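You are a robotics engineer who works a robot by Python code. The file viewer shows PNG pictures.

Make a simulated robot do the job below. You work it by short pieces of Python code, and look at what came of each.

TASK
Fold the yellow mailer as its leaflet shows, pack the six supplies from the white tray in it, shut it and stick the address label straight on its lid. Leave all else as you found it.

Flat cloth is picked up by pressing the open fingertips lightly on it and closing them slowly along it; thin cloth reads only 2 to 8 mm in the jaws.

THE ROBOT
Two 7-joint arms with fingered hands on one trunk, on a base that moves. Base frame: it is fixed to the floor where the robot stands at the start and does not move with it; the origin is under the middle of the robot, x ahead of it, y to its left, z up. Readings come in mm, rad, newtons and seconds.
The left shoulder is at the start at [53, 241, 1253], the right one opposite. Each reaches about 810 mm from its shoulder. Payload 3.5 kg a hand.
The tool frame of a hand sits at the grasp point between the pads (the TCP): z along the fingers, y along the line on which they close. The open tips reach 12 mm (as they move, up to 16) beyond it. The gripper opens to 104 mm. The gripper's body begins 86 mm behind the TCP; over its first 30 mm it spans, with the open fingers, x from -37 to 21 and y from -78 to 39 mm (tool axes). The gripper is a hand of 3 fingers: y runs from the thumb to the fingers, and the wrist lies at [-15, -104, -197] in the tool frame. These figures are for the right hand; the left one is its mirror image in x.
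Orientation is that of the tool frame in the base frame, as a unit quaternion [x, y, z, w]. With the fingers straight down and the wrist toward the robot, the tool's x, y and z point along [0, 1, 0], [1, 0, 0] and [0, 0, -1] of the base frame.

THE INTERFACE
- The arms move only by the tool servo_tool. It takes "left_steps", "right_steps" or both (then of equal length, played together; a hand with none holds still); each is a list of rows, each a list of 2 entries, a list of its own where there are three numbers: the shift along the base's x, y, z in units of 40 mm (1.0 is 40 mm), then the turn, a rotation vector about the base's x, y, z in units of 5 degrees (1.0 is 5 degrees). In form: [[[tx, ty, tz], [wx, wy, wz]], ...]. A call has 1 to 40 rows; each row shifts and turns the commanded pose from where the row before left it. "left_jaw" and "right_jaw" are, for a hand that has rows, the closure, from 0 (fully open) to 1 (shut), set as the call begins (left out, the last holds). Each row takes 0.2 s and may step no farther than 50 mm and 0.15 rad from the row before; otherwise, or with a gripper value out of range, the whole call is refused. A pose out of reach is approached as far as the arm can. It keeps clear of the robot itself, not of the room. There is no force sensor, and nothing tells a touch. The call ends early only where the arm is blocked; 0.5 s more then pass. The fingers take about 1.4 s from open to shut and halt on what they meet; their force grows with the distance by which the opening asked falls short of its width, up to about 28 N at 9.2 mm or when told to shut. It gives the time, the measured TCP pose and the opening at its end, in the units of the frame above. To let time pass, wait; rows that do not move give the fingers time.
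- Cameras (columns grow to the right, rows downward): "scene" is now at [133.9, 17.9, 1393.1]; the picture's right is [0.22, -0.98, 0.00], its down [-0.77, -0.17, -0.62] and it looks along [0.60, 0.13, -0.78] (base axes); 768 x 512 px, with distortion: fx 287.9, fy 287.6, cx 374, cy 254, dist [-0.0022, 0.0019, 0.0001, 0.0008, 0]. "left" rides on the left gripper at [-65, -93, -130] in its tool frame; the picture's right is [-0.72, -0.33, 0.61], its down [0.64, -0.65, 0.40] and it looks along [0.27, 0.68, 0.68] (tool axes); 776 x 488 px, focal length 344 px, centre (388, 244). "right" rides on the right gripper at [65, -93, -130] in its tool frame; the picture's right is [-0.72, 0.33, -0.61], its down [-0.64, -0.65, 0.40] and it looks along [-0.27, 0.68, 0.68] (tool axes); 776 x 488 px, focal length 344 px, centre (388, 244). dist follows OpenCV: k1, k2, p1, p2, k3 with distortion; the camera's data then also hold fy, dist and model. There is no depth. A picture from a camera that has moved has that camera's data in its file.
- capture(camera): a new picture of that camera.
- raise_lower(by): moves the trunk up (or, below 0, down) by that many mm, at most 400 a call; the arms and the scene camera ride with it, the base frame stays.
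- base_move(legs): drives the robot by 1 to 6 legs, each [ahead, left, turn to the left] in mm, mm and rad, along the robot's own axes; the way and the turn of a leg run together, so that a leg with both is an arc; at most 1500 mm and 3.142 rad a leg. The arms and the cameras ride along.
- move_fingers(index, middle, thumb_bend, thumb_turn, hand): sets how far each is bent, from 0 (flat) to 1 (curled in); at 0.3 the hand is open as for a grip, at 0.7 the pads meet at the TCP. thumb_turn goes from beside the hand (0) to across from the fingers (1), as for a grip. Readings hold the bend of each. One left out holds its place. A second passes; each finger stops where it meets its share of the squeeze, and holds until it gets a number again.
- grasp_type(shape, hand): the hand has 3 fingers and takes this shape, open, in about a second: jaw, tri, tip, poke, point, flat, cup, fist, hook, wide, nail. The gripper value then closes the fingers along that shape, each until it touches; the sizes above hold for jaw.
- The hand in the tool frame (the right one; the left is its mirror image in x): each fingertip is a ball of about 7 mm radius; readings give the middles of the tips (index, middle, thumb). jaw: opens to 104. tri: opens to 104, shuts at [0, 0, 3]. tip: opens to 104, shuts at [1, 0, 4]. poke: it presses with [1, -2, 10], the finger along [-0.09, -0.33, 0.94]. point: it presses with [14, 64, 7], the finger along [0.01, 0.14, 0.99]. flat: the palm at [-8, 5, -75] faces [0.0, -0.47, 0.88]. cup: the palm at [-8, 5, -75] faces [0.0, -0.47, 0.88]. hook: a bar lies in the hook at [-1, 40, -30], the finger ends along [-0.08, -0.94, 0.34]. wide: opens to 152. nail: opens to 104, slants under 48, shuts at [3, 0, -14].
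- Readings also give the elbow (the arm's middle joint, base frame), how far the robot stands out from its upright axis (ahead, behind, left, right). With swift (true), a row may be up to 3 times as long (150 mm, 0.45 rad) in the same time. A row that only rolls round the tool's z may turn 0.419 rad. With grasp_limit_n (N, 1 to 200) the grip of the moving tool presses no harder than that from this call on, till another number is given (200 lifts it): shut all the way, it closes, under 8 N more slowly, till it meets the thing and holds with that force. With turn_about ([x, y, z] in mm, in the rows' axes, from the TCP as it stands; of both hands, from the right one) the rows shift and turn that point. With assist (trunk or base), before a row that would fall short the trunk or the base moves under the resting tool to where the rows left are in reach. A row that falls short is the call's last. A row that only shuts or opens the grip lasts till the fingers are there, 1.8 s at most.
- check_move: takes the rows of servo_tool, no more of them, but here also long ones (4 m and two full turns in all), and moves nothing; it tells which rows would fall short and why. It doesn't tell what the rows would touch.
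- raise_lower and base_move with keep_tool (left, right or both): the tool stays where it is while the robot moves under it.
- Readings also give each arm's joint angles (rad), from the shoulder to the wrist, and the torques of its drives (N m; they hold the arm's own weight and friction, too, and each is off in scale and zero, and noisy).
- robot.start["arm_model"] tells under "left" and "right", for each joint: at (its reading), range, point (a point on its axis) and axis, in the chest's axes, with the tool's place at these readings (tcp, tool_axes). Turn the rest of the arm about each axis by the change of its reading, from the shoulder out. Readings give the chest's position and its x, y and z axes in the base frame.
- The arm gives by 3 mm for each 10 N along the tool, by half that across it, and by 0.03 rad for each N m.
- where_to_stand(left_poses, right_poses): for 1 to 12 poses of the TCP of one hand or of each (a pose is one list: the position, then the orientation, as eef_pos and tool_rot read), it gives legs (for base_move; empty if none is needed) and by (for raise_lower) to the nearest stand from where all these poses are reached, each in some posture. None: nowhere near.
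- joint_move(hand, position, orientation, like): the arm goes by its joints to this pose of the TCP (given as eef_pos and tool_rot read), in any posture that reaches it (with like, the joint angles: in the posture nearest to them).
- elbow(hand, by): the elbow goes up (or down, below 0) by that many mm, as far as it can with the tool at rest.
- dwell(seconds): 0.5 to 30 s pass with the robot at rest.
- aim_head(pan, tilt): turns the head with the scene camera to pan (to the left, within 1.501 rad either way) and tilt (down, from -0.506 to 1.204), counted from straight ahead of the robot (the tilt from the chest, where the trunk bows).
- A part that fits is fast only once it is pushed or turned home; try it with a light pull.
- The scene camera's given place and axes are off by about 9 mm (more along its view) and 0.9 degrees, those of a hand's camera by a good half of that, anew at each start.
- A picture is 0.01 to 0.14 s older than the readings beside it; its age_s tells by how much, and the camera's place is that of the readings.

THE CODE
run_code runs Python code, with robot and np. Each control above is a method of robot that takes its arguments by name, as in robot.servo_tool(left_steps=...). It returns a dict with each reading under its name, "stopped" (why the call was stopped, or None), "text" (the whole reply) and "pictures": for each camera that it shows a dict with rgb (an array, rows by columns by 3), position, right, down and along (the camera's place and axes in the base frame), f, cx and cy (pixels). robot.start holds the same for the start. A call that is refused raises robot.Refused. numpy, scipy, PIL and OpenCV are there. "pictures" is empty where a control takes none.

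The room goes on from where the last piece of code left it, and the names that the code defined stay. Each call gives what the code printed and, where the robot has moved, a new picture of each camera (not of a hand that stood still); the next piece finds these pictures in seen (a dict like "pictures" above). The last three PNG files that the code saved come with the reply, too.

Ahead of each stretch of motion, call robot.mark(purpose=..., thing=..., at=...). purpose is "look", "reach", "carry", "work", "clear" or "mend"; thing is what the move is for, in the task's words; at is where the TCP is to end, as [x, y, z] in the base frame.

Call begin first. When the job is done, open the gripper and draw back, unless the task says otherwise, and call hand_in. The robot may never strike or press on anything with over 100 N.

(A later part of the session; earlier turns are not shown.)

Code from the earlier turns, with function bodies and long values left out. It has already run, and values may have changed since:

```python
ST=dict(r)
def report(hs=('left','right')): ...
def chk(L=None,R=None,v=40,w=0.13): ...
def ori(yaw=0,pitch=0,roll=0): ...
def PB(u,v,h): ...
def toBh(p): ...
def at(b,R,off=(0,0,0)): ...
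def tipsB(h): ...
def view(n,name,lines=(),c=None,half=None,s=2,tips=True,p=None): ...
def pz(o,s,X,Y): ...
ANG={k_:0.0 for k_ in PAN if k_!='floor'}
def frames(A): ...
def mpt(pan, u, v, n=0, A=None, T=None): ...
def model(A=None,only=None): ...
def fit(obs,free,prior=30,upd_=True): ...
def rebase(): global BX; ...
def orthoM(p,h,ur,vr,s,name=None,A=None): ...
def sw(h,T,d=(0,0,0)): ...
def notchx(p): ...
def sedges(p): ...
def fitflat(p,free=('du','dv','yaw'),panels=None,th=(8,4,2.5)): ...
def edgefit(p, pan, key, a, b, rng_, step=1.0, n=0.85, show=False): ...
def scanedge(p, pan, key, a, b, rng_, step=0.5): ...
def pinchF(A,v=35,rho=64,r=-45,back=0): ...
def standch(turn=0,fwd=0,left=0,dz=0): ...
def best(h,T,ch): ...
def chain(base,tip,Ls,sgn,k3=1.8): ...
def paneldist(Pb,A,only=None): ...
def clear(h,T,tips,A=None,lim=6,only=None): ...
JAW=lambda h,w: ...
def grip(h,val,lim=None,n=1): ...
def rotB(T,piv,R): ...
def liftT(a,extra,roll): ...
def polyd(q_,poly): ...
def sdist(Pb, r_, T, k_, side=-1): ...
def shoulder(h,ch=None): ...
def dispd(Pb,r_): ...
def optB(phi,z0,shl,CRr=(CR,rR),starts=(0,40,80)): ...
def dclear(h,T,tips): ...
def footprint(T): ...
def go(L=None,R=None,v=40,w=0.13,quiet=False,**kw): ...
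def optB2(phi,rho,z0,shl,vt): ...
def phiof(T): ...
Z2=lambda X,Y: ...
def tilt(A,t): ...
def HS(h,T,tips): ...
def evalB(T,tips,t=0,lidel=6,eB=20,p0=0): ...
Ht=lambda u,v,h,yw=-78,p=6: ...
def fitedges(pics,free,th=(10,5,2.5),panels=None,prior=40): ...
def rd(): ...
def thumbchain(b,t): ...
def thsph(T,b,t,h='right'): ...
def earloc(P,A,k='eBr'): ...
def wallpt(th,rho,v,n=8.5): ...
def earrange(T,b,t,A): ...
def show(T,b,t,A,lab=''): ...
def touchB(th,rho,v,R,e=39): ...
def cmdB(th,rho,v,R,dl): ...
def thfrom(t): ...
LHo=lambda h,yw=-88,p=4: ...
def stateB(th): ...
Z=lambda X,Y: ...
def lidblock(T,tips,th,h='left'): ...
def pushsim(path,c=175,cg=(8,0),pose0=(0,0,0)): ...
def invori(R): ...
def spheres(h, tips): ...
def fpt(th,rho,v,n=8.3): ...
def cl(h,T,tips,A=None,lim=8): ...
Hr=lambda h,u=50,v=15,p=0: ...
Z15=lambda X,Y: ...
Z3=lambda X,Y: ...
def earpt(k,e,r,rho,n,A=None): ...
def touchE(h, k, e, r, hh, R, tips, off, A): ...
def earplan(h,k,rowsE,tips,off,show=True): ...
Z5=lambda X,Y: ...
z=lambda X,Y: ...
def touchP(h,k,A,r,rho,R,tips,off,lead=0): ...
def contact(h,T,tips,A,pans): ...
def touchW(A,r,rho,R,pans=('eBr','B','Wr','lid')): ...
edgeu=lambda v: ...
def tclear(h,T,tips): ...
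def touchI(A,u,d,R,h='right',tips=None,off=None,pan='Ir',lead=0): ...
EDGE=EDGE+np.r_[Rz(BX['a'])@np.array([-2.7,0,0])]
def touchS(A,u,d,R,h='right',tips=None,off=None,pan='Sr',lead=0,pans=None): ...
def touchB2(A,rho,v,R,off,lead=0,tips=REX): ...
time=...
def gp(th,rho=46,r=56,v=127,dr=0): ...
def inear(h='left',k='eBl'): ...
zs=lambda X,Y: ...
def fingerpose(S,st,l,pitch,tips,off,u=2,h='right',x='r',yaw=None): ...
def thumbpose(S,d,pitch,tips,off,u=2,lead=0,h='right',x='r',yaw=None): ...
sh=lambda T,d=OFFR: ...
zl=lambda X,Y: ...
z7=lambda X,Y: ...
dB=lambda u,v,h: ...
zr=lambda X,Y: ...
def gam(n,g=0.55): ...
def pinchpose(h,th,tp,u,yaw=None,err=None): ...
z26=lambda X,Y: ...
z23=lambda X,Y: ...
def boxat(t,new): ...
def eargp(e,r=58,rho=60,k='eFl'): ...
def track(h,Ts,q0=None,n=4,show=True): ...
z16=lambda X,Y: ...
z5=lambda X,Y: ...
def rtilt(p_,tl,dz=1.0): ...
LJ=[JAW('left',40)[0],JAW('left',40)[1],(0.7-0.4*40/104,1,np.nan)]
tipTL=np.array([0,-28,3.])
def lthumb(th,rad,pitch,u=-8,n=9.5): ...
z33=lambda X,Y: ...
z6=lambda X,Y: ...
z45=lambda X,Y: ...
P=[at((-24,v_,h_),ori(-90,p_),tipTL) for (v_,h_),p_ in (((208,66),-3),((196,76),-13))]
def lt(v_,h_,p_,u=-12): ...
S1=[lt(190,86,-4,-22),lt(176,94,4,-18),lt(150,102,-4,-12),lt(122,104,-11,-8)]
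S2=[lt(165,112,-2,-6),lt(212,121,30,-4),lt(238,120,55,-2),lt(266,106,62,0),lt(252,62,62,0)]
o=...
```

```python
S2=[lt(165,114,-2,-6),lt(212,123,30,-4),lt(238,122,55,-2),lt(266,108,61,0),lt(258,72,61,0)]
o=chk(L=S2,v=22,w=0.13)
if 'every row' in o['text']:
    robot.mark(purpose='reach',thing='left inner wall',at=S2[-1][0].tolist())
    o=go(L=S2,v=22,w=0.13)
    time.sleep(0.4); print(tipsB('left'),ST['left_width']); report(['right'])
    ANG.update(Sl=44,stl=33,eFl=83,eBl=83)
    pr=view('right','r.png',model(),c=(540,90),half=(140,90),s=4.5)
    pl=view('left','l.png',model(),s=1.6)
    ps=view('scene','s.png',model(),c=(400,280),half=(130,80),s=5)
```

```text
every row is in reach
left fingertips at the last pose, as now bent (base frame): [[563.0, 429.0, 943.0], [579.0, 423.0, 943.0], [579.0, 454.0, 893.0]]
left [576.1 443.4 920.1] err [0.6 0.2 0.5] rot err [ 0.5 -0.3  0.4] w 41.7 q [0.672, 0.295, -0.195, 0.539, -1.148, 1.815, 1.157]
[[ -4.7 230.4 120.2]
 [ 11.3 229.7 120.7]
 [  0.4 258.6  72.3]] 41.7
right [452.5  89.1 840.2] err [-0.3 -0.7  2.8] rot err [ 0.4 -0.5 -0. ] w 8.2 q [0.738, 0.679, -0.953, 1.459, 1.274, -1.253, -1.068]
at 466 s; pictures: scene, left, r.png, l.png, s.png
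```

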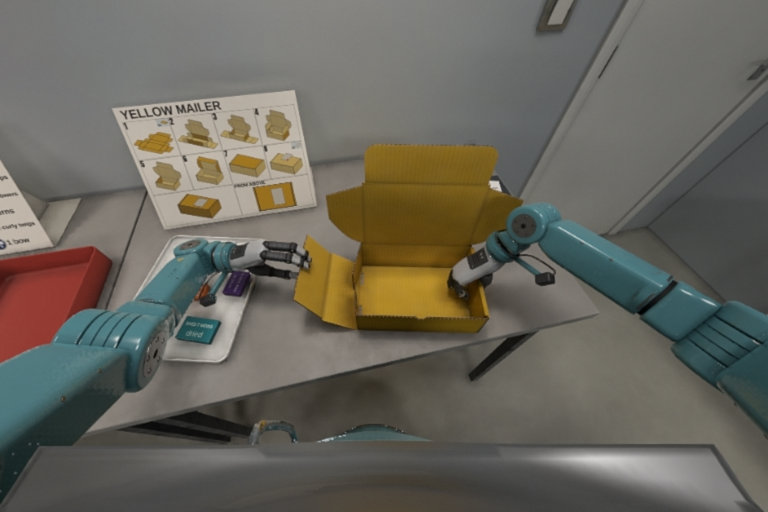

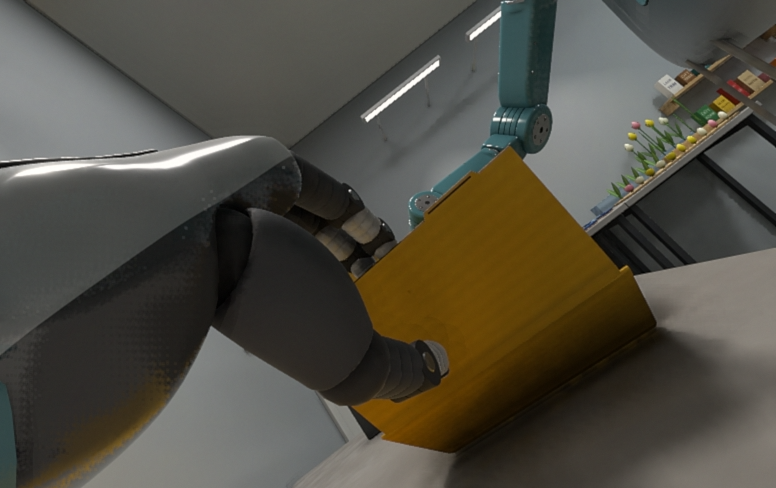

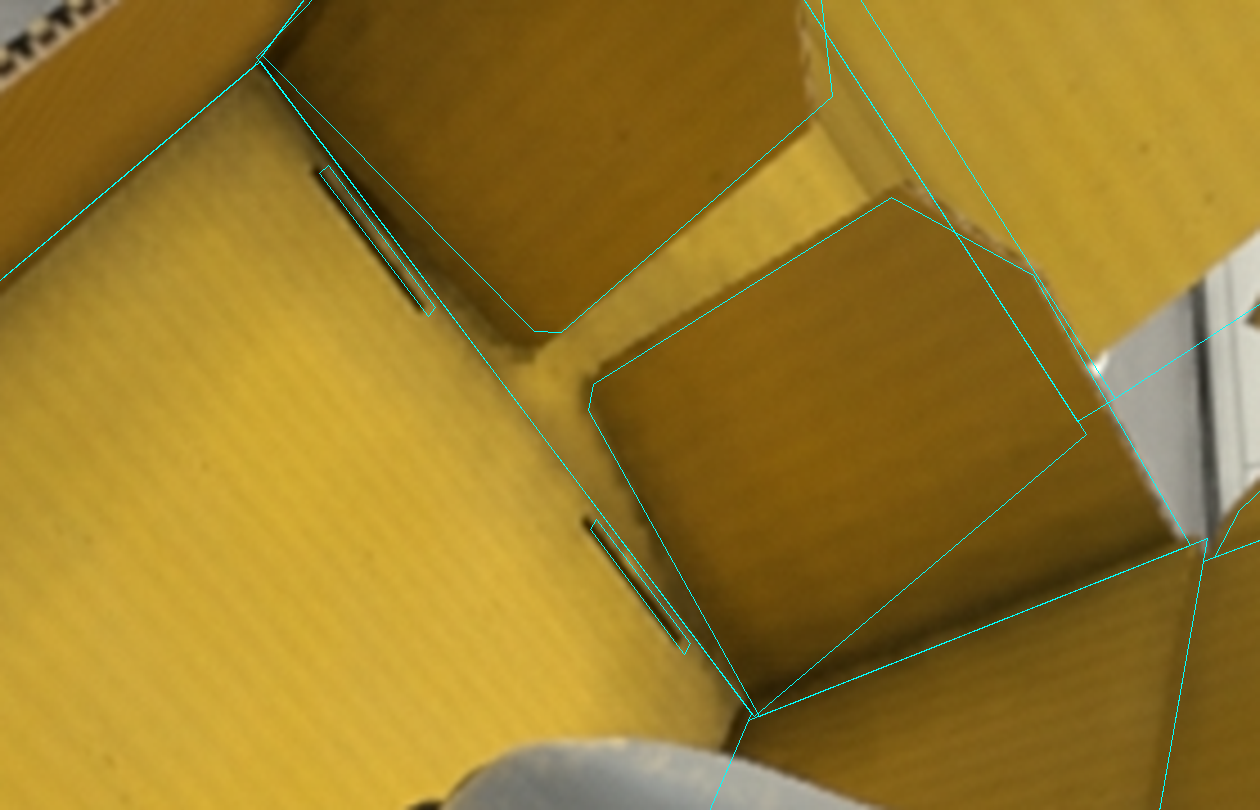

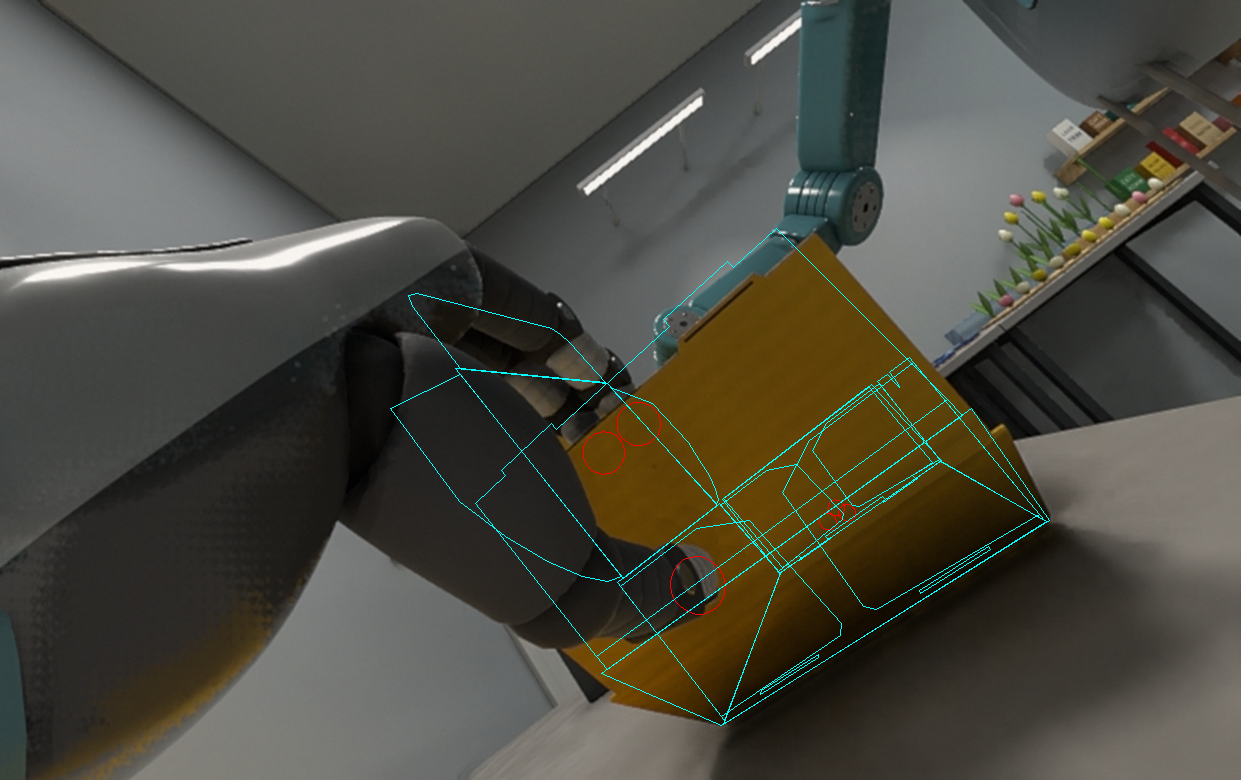

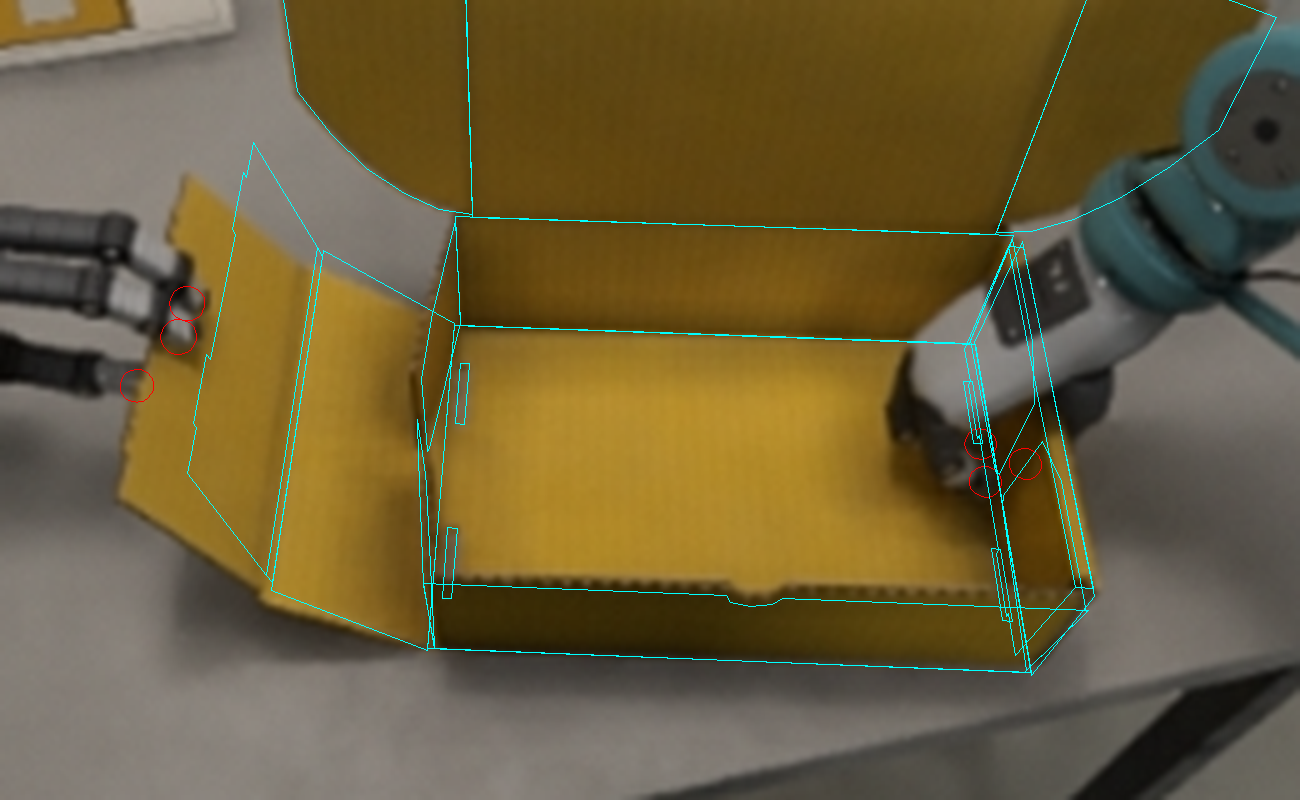

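```python
ANG.update(Sl=38,stl=22)
obs=[(ps,z5(119,497),('Il',-79,302)),(ps,z5(187,174),('Il',79,302)),(ps,z5(259,601),('Sl',-86,215)),(ps,z5(432,577),('F',-168,128)),(ps,z5(1088,598),('F',-168,-128)),(ps,z5(1029,668),('floor',-85,-131)),(ps,z5(455,215),('B',168,128)),(ps,z5(1012,228),('B',168,-128)),
(pl,z16(815,235),('Il',-79,302)),(pl,z16(1003,425),('Sl',-86,215)),(pl,z16(612,700),('Sl',86,215)),(pl,z16(1050,521),('Sl',-86,131)),(pl,z16(724,724),('Sl',86,131)),
(pr,z45(314,170),('floor',-62,124)),(pr,z45(422,313),('floor',-27.5,124)),(pr,z45(584,519),('floor',27.5,124)),(pr,z45(678,644),('floor',62,124)),(pr,z45(905,182),('eBl',149,208)),(pr,z45(812,122),('eFl',-149,208)),(pr,z45(503,344),('eFl',-87.5,204))]
fit(obs,['du','dv','yaw','F','B','eFl','eBl','Sl','stl','tr','dh'],prior=100)
ANG.update(tr=0.,tp=0.); rebase(); E=toBh(EDGE); print(mpt('Il',0,302),mpt('Sl',0,215),tipsB('left'))
```

```text
{'du': -3.2, 'dv': -1.4, 'yaw': -0.0, 'F': 90.8, 'B': 91.0, 'eFl': 78.9, 'eBl': 79.6, 'Sl': 40.7, 'stl': 22.3, 'tr': -2.3, 'dh': 3.8} res [ 1.   1.9  1.1  2.5  1.2  2.4  4.4  2.9  1.1  1.4  3.6  6.9  4.6 16.4 16.5 16.3 16.5  1.5 14.8 17.2]
{'o': array([485.39, 211.72,   0.  ]), 'a': -20.524257696825597}
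[  0.   232.25 135.94] [  0.   193.1   59.03] [[ -1.5 231.8 120.2]
 [ 14.5 231.1 120.7]
 [  3.6 260.   72.3]]
at 466 s; pictures: none, as the robot has not moved
```

```python
obs=[(p_,(uv[0]+20,uv[1]) if p_ is pr else uv,m_) for p_,uv,m_ in obs]
z45=lambda X,Y: pz((400,0),4.5,X,Y)
ANG.update(F=86,B=86,dh=1)
fit(obs,['du','dv','yaw','F','B','eFl','eBl','Sl','stl','tr','dh'],prior=100)
ANG.update(tr=0.,tp=0.); rebase(); E=toBh(EDGE); print(mpt('Il',0,302),mpt('Sl',0,215),tipsB('left'),tipsB('right'))
```

```text
{'du': 3.3, 'dv': 0.7, 'yaw': 0.7, 'F': 88.3, 'B': 85.5, 'eFl': 84.1, 'eBl': 77.5, 'Sl': 36.4, 'stl': 24.2, 'tr': -0.0, 'dh': 1.3} res [0.7 0.3 0.6 0.8 0.5 1.1 0.4 0.5 0.6 0.6 0.8 1.9 0.5 0.4 0.1 1.  0.7 0.2 0.9 2.2]
{'o': array([488.76, 211.23,   0.  ]), 'a': -19.822416263006964}
[  0.   239.37 126.77] [  0.   197.04  51.56] [[ -2.  231.1 120.2]
 [ 14.  230.2 120.7]
 [  3.5 259.2  72.3]] [[  -0.  -119.5   13. ]
 [  17.8 -119.2   16.3]
 [   6.3 -137.    19.3]]
at 466 s; pictures: none, as the robot has not moved
```

```python
tipFL=np.array([0,27.5,4.])
def lf(v_,h_,p_,u=0): return at((u,v_,h_),ori(-90,p_),tipFL)
S3=[lf(232,146,57),lf(266,146,54),lf(256,112,54)]
S4=[lf(236,113,54),lf(200,118,56),lf(165,120,57),lf(132,119,57),lt(143,67,55,0)]
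for T,(S,s1) in zip(S3+S4,((37,26),(37,26),(37,26),(39,27),(52,33),(64,40),(79,45),(87,54))):
    A=dict(ANG); A.update(Sl=S,stl=s1,eFl=86,eBl=86); Pb=HS('left',T,LJ)[1]; print(toBh(T[0]+T[1]@LJ[2+0*0][:0].tolist().__class__(tipTL)).round(),cl('left',T,LJ,A,10),sw('left',T)[0],Pb[-2:,2].min().round(),Pb[-7,2].round())
o=chk(L=S3+S4,v=14,w=0.11)
if 'every row' in o['text']:
    o=go(L=S3,v=16,w=0.08); print(tipsB('left'))
    pl=view('left','l0.png',model(),s=1.2)
```

```text
Traceback (most recent call last):
  File "code251", line 6, in <module>
    A=dict(ANG); A.update(Sl=S,stl=s1,eFl=86,eBl=86); Pb=HS('left',T,LJ)[1]; print(toBh(T[0]+T[1]@LJ[2+0*0][:0].tolist().__class__(tipTL)).round(),cl('left',T,LJ,A,10),sw('left',T)[0],Pb[-2:,2].min().round(),Pb[-7,2].round())
                                                                                                  ^^^^^^^^^^^^^^^^^^^^
AttributeError: 'tuple' object has no attribute 'tolist'
at 466 s; pictures: none, as the robot has not moved
```

```python
for T,(S,s1) in zip(S3+S4,((37,26),(37,26),(37,26),(39,27),(52,33),(64,40),(79,45),(87,54))):
    A=dict(ANG); A.update(Sl=S,stl=s1,eFl=86,eBl=86); Pb=HS('left',T,LJ)[1]; print(toBh(T[0]+T[1]@tipTL).round(),cl('left',T,LJ,A,10),sw('left',T)[0],Pb[-2:,2].min().round(),Pb[-7,2].round())
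o=chk(L=S3+S4,v=14,w=0.11)
if 'every row' in o['text']:
    o=go(L=S3,v=16,w=0.08); print(tipsB('left'))
```

```text
[ -0. 263. 100.] {'Il': ('mid3', 8.6)} 546 122.0 145.0
[  0. 299. 102.] {} 549 131.0 158.0
[ -0. 289.  68.] {} 566 97.0 124.0
[  0. 269.  69.] {'Il': ('mid2', -0.3)} 559 98.0 125.0
[  0. 232.  73.] {'Il': ('mid2', 6.3)} 553 97.0 121.0
[ -0. 196.  74.] {'Il': ('idx3', 1.0)} 548 96.0 119.0
[ -0. 163.  73.] {'Sl': ('th3', 8.1), 'Il': ('idx3', -0.0)} 544 95.0 118.0
[  0. 143.  67.] {'eFl': ('th3', 1.9), 'eBl': ('th3', 4.0), 'Sl': ('th3', -1.4), 'Il': ('idx3', -2.7)} 542 94.0 119.0
every row is in reach
left fingertips at the last pose, as now bent (base frame): [[520.0, 317.0, 935.0], [536.0, 311.0, 935.0], [537.0, 346.0, 890.0]]
left [580.5 471.4 914. ] err [-1.6  1.1  0.2] rot err [ 0.  -0.1  0.2] w 41.7 q [0.614, 0.363, -0.175, 0.688, -1.201, 1.777, 1.232]
[[ -7.2 256.6 112. ]
 [  8.8 255.7 112.4]
 [ -2.1 290.   67.7]]
at 468 s; pictures: scene, left
```

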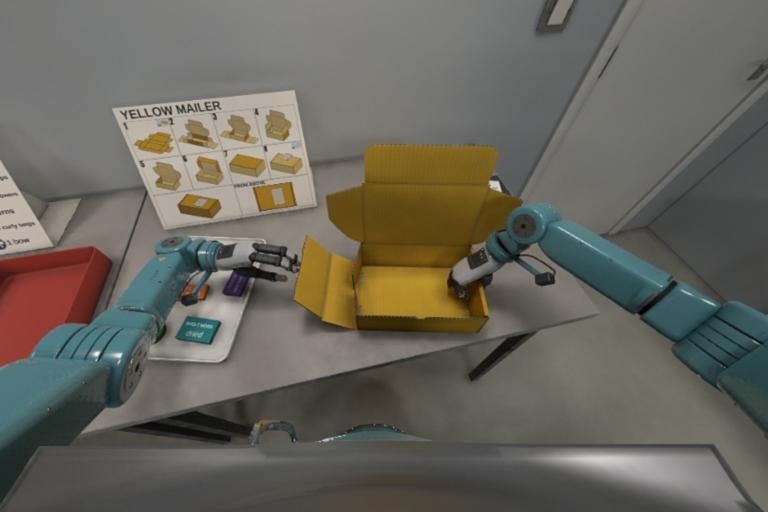

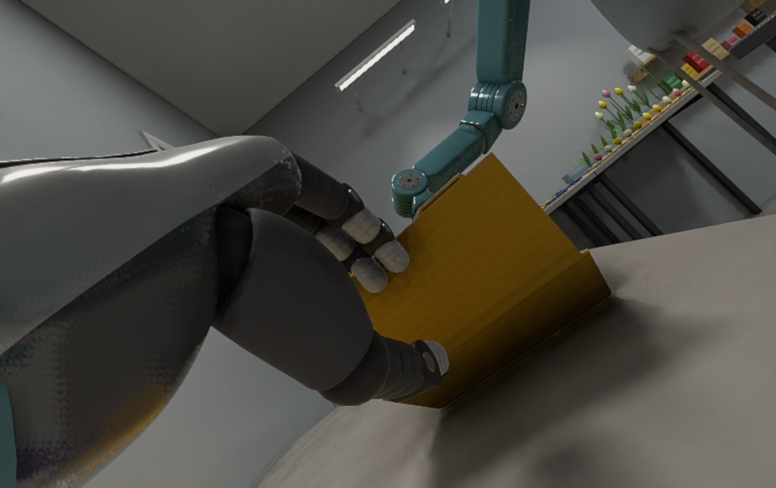

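```python
S4=[lf(236,113,54,3),lf(200,118,56,4),lf(165,120,57,4),lf(132,119,57,4),lt(144,67,54,4),lt(143,63,42,4)]
robot.mark(purpose='work',thing='left side wall and inner wall',at=S4[-1][0].tolist())
o=go(L=S4,v=[10,10,10,9,6,5],w=0.06)
time.sleep(0.5); print(tipsB('left'),ST['left_width']); report(['right'])
ANG.update(Sl=88,stl=76,eFl=90,eBl=90)
pr=view('right','r.png',model(),c=(540,90),half=(140,90),s=4.5); gam('r.png',0.7)
pl=view('left','l.png',model(),s=1.6)
ps=view('scene','s.png',model(),c=(400,280),half=(130,80),s=5)
```

```text
left [534.9 326.3 908.5] err [ 0.3 -0.4  2.8] rot err [-0.2 -0.4  0.5] w 43.1 q [0.501, 0.22, -0.384, 1.154, -1.403, 1.339, 1.534]
[[ -0.8 100.9 102.1]
 [ 15.2 100.1 102.3]
 [  4.3 142.8  65.6]] 43.1
right [452.4  89.  840.2] err [-0.4 -0.8  2.8] rot err [ 0.3 -0.5 -0. ] w 8.0 q [0.738, 0.679, -0.953, 1.457, 1.272, -1.251, -1.07]
at 473 s; pictures: scene, left, r.png, l.png, s.png
```

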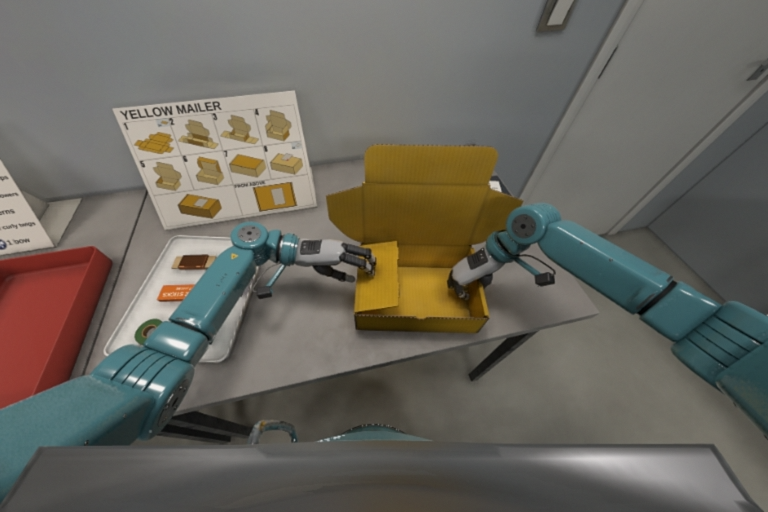

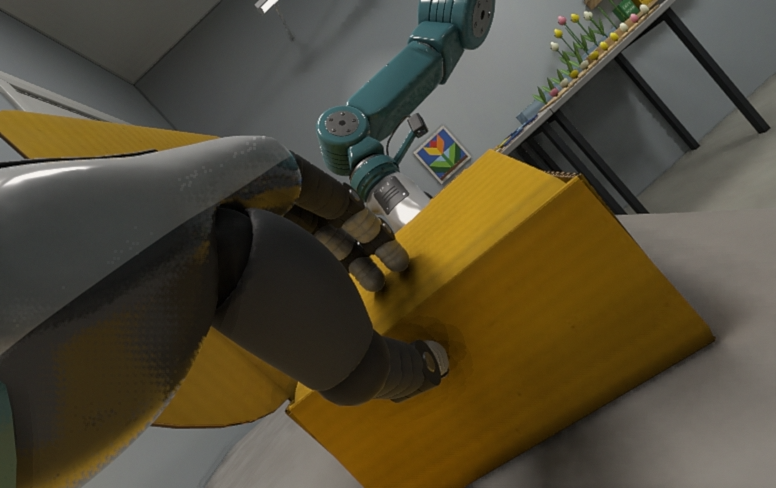

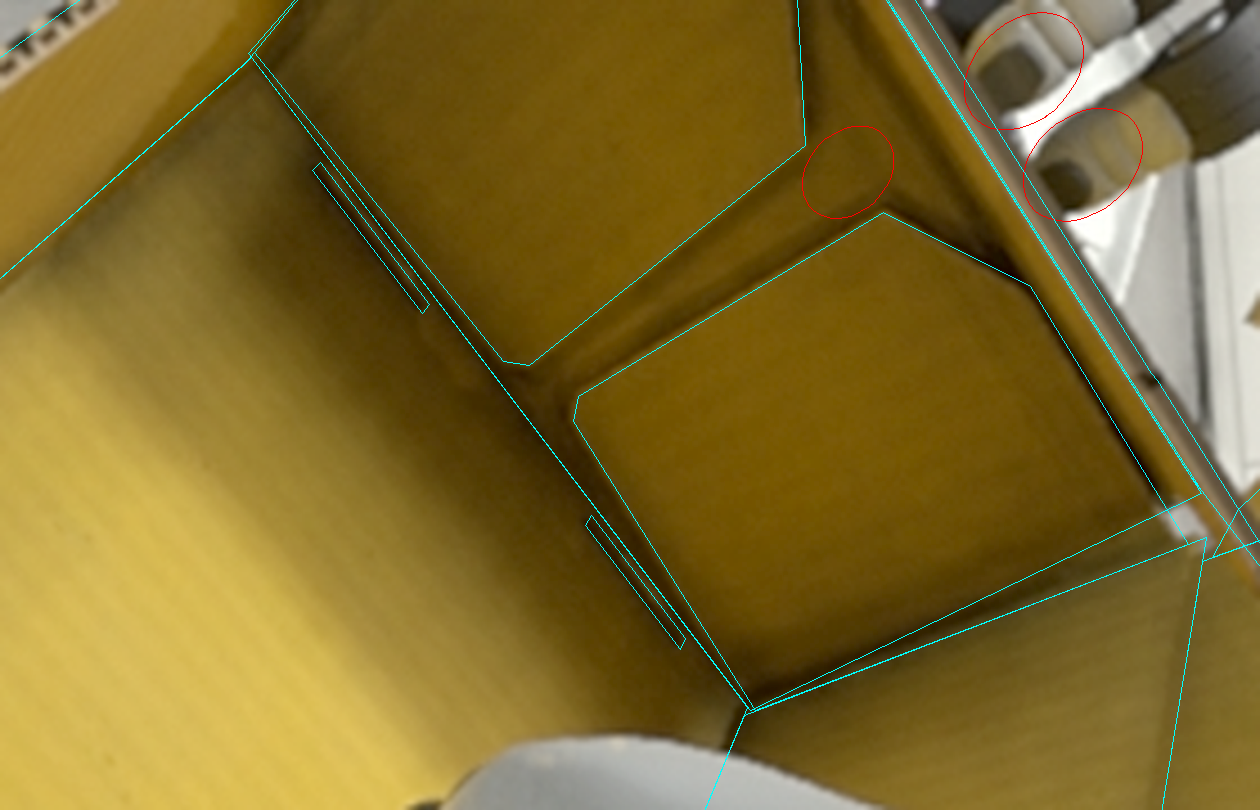

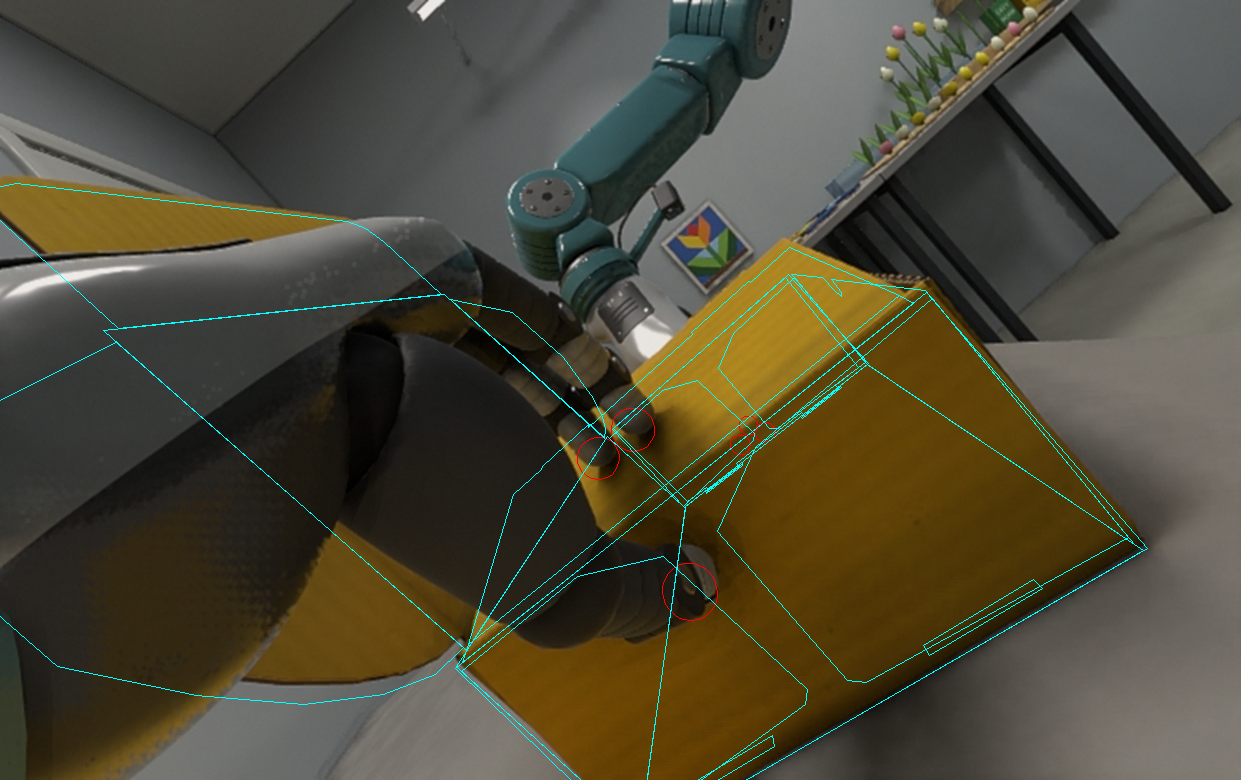

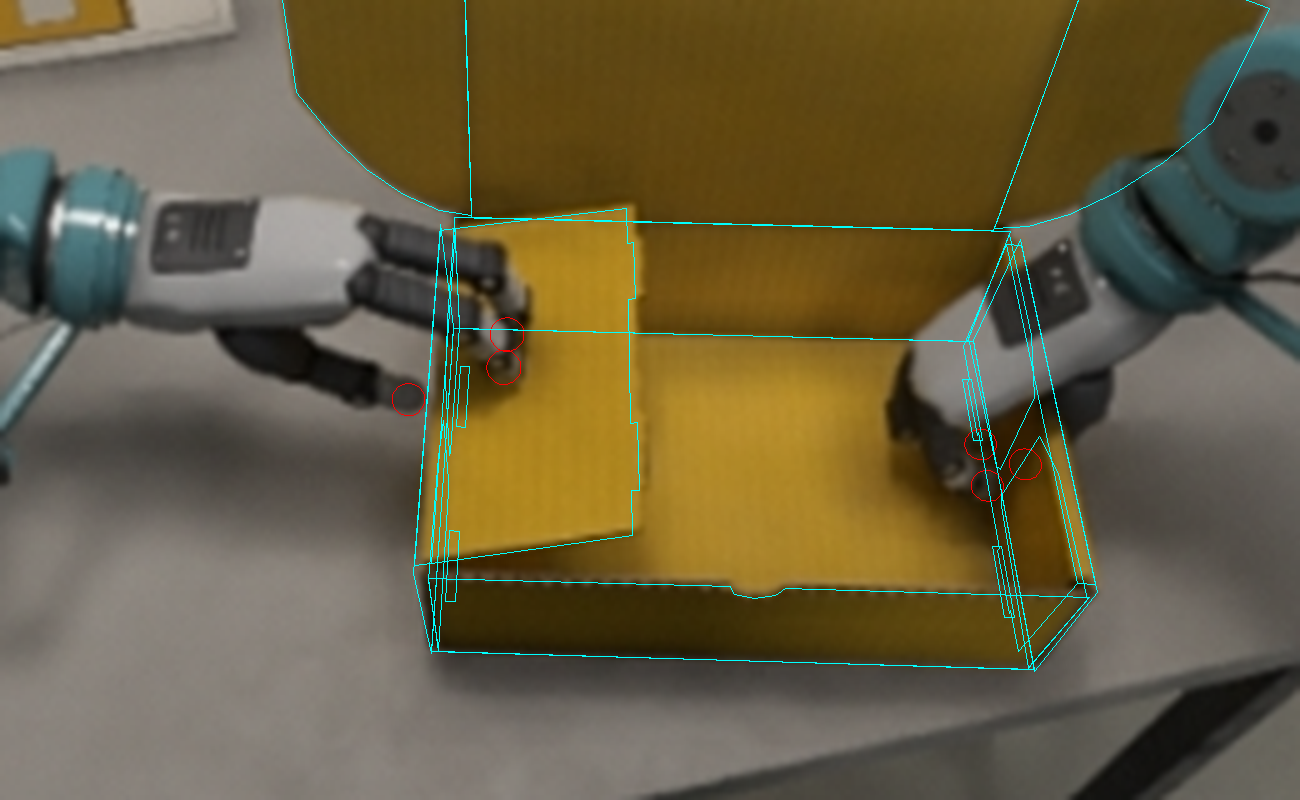

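```python
P=[lf(97.5,90,33,4),lf(96,79,29,4)]
o=go(L=P,v=5,w=0.05)
time.sleep(0.3); print(tipsB('left'),ST['left_width']); report(['right'])
ANG.update(Sl=89,stl=108)
pr=view('right','r.png',model(only=['floor','eFl','eBl','Sl']),c=(540,90),half=(140,90),s=4.5); gam('r.png',0.7)
```

```text
left [532.4 324.4 894.5] err [-1.5 -0.2  3.6] rot err [-0.3 -0.5  0.3] w 43.1 q [0.525, 0.26, -0.499, 1.281, -1.59, 1.255, 1.726]
[[ -2.6  95.4  82.6]
 [ 14.2  94.7  83.9]
 [  2.6 144.4  56.4]] 43.1
right [451.7  90.8 840.2] err [-1.1  1.   2.8] rot err [ 0.3 -0.3  0.1] w 8.0 q [0.738, 0.677, -0.955, 1.457, 1.274, -1.253, -1.07]
at 475 s; pictures: scene, left, r.png
```

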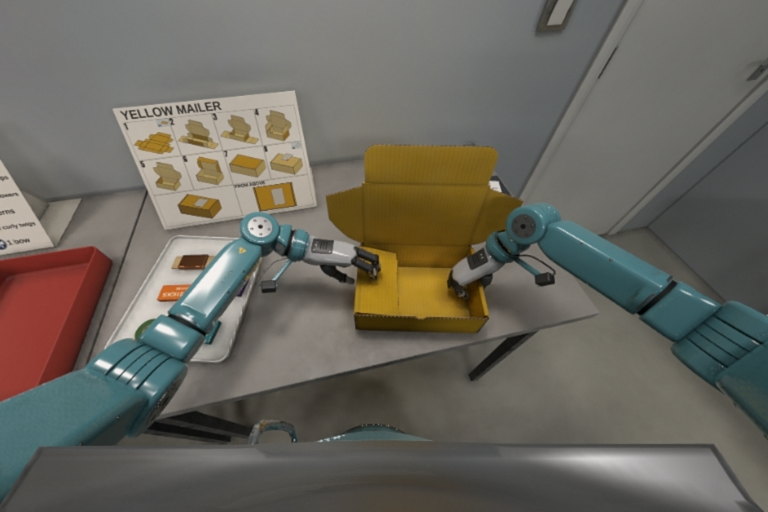

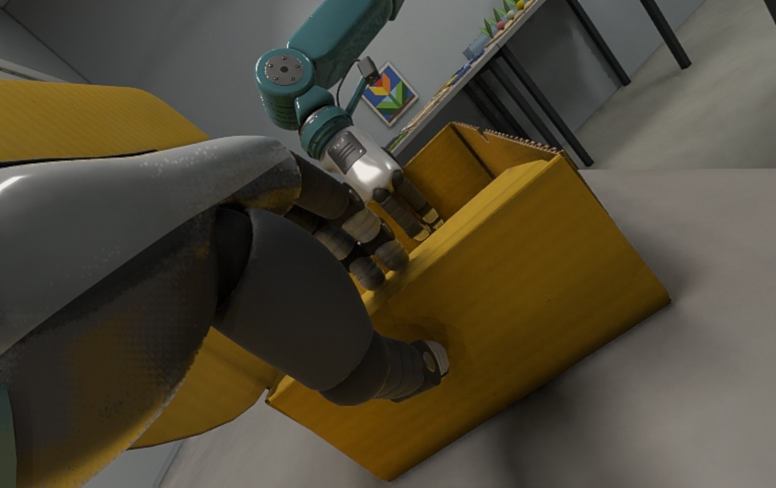

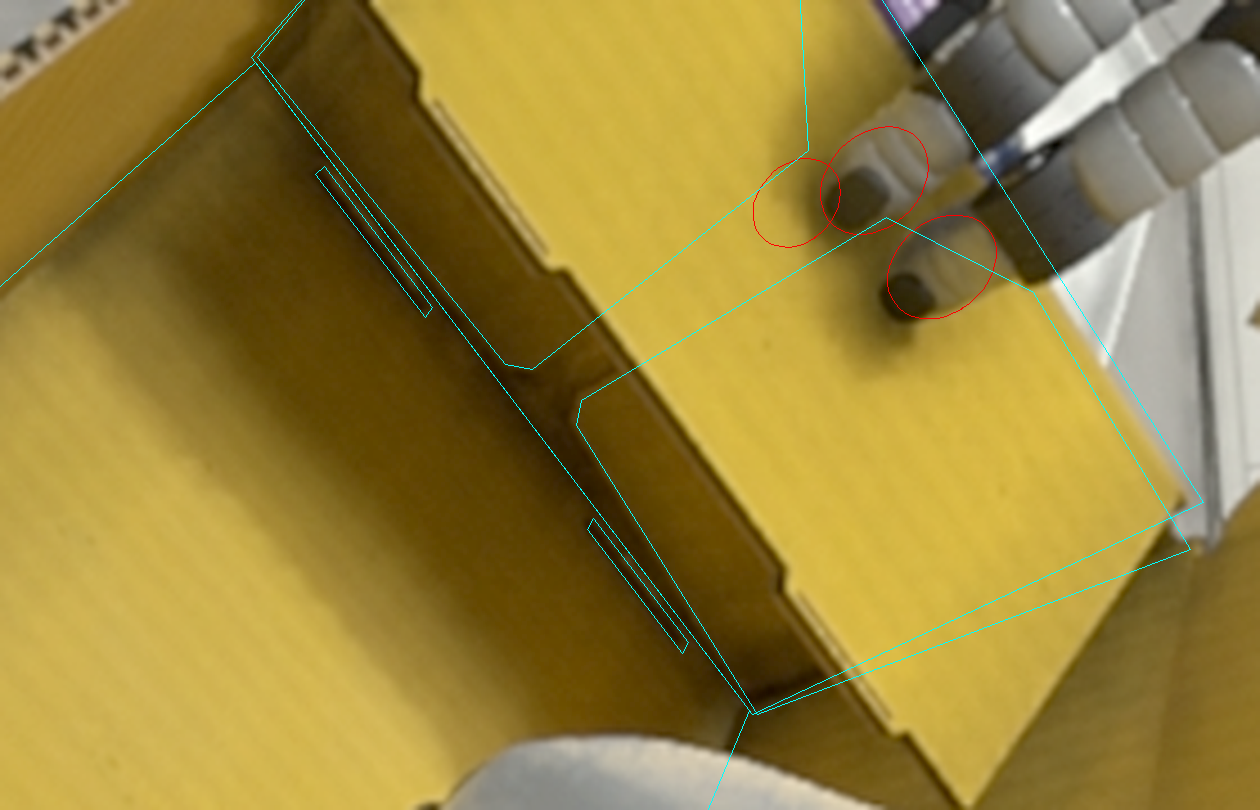

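```python
P=[lf(92,58,19,5),lf(89,38,9,5),lf(87,21.5,2,5)]
o=chk(L=P,v=7,w=0.06)
robot.mark(purpose='work',thing='left inner wall',at=PB(5,126.5,22).tolist())
o=go(L=P,v=7,w=0.06)
print(tipsB('left'),ST['left_width']); report(['right'])
ANG.update(Sl=89.5,stl=120,Il=33)
pr=view('right','r.png',model(only=['floor','Il','Sl']),c=(540,90),half=(140,90),s=4.5); gam('r.png',0.7)
```

```text
every row is in reach
left fingertips at the last pose, as now bent (base frame): [[517.0, 292.0, 844.0], [532.0, 286.0, 844.0], [541.0, 343.0, 843.0]]
left [531.2 316.5 848.7] err [-1.1 -0.9  2.5] rot err [ 0.  -0.7  0.1] w 41.6 q [0.656, 0.213, -0.775, 1.302, -2.035, 1.234, 2.098]
[[ -1.   84.9  23.9]
 [ 15.3  87.4  23.7]
 [  4.1 141.5  23. ]] 41.6
right [451.8  91.1 840.2] err [-1.   1.3  2.8] rot err [ 0.3 -0.3  0.1] w 8.0 q [0.738, 0.677, -0.955, 1.457, 1.274, -1.255, -1.07]
at 477 s; pictures: scene, left, r.png
```

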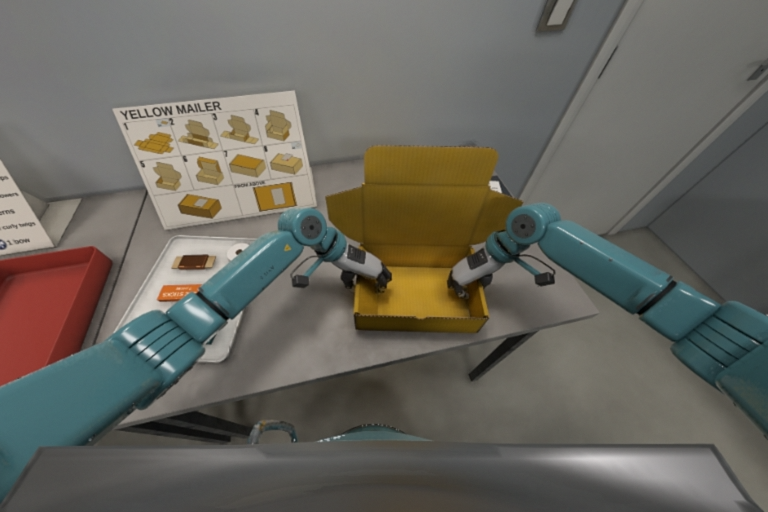

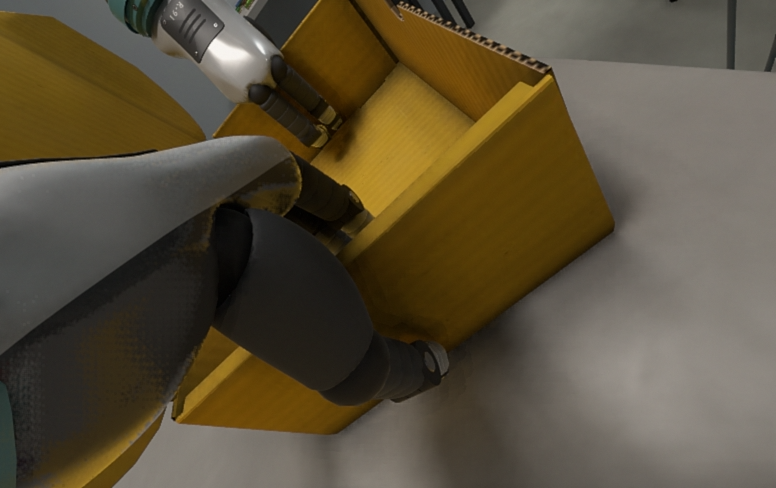

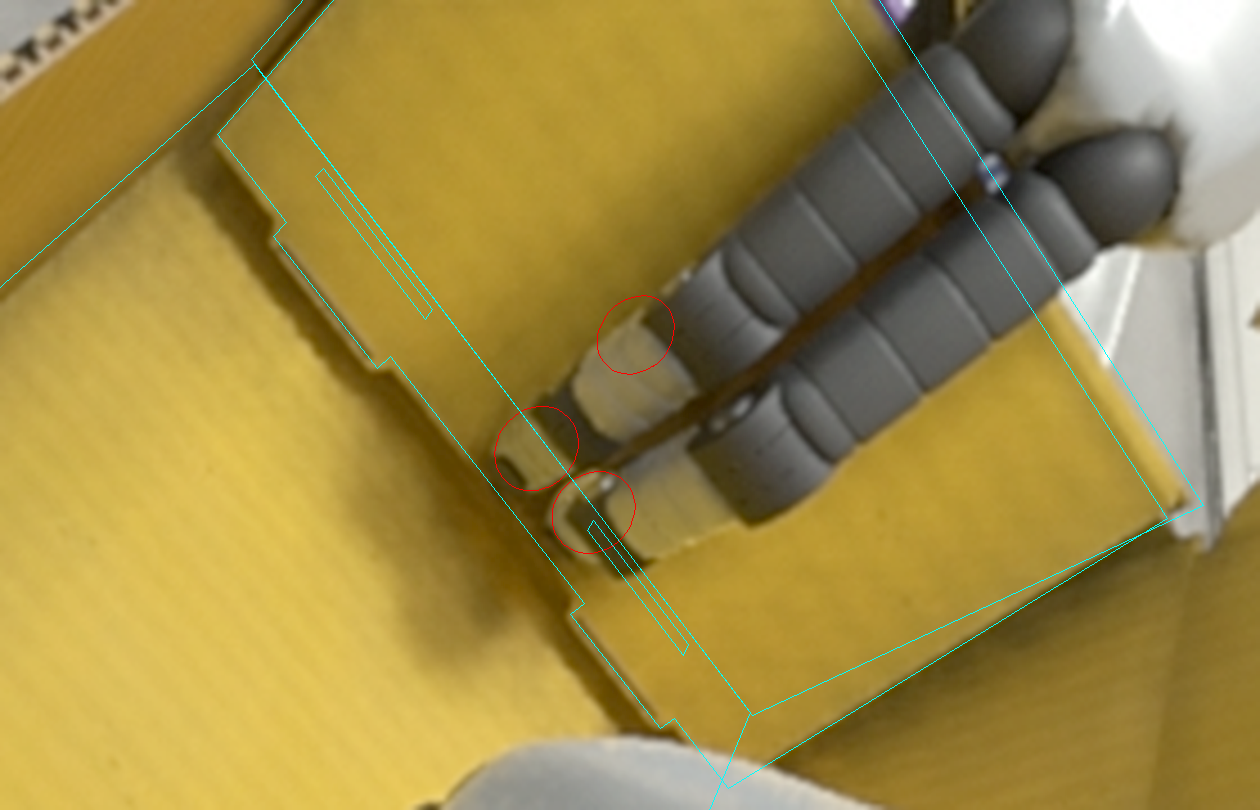

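```python
T1=at((5.5,121,23),ori(-90,1)); T2=at((5.5,128,22),ori(-90,0))
o=go(L=[T1,T2,T2,T2,T2,T2],v=7.5,left_jaw=1.0,grasp_limit_n=200)
print(ST['left_bend'],ST['left_fingertips'],ST['left_width'],tipsB('left')); report(['right'])
time.sleep(0.4)
ANG.update(Sl=90,stl=90,Il=90)
pr=view('right','r.png',[],c=(520,90),half=(140,90),s=4.5); gam('r.png',0.7)
```

```text
left [538.3 329.3 844.6] err [ 1.  -0.5  0.9] rot err [ 0.3 -0.4  0.1] w 34.8 q [0.663, 0.232, -0.782, 1.309, -2.047, 1.253, 2.108]
[0.53, 0.53, 0.62, 1.0] [[-5.7, 28.7, 4.4], [10.9, 30.2, 3.8], [0.2, -17.2, 3.1]] 34.8 [[  0.9  99.2  18.3]
 [ 17.6  97.7  18.9]
 [  6.7 145.1  19.9]]
right [452.3  91.  840.8] err [-0.5  1.2  3.4] rot err [ 0.4 -0.5 -0. ] w 7.9 q [0.738, 0.677, -0.955, 1.459, 1.272, -1.251, -1.066]
at 480 s; pictures: scene, left, r.png
```

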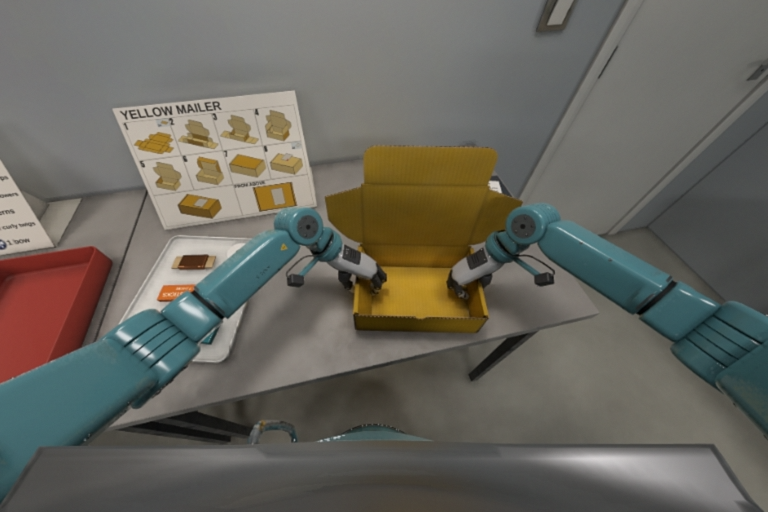

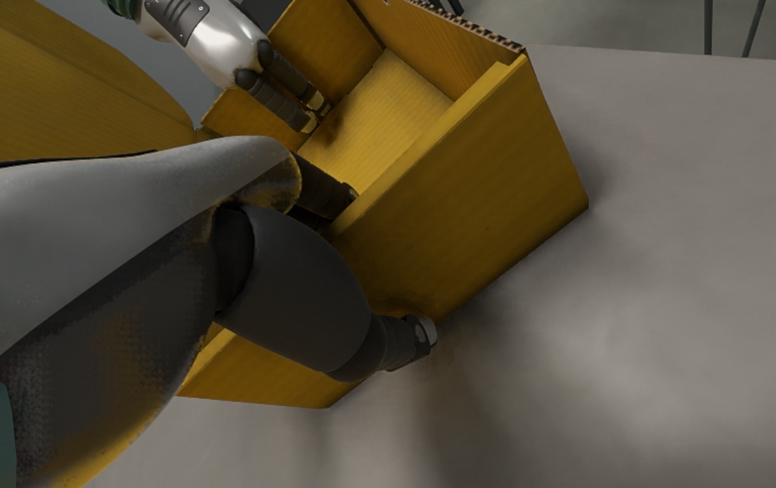

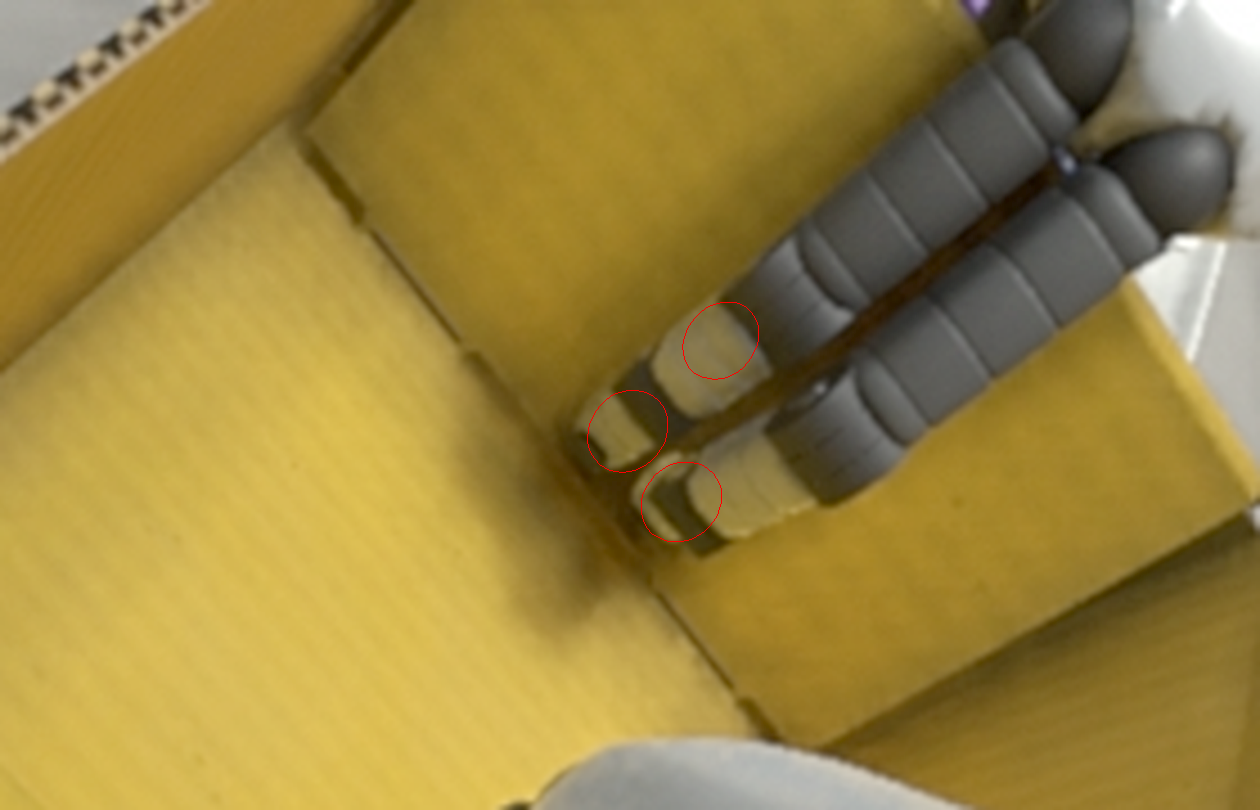

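```python
T0=at((5.5,126,21),ori(-90,0)); T1=at((5.5,127,25.5),ori(-90,0))
o=go(L=[T0,T0],v=7.5,left_jaw=1-40/104); print(ST['left_bend'],ST['left_width'],tipsB('left'))
o=go(L=[T1,T1,T1,T1,T1,T1],v=5,left_jaw=1.0,grasp_limit_n=200)
print(ST['left_bend'],ST['left_fingertips'],ST['left_width'],tipsB('left')); report(['right'])
time.sleep(0.4)
pr=view('right','r.png',[],c=(520,90),half=(140,90),s=4.5); gam('r.png',0.7)
```

```text
left [535.2 326.9 844.6] err [-1.5 -1.   1.9] rot err [ 0.3 -0.4  0.1] w 40.1 q [0.663, 0.229, -0.784, 1.306, -2.049, 1.251, 2.11]
[0.54, 0.54, 0.55, 1.0] 40.1 [[ -1.6  96.1  18.9]
 [ 15.3  96.4  18.2]
 [  5.1 154.2  20. ]]
left [536.2 330.1 847.9] err [-0.8  1.3  0.7] rot err [ 0.4 -0.4  0.1] w 23.0 q [0.665, 0.236, -0.782, 1.319, -2.049, 1.26, 2.117]
[0.57, 0.57, 0.67, 1.0] [[-5.4, 24.0, 4.0], [10.5, 24.1, 3.0], [-0.1, -10.5, 2.7]] 23.0 [[ -1.  103.9  22. ]
 [ 14.9 103.9  23. ]
 [  4.2 138.4  23.6]]
right [451.8  90.8 840.6] err [-1.   1.   3.2] rot err [ 0.5 -0.1  0. ] w 8.4 q [0.738, 0.677, -0.955, 1.457, 1.274, -1.255, -1.07]
at 483 s; pictures: scene, right, left, r.png
```

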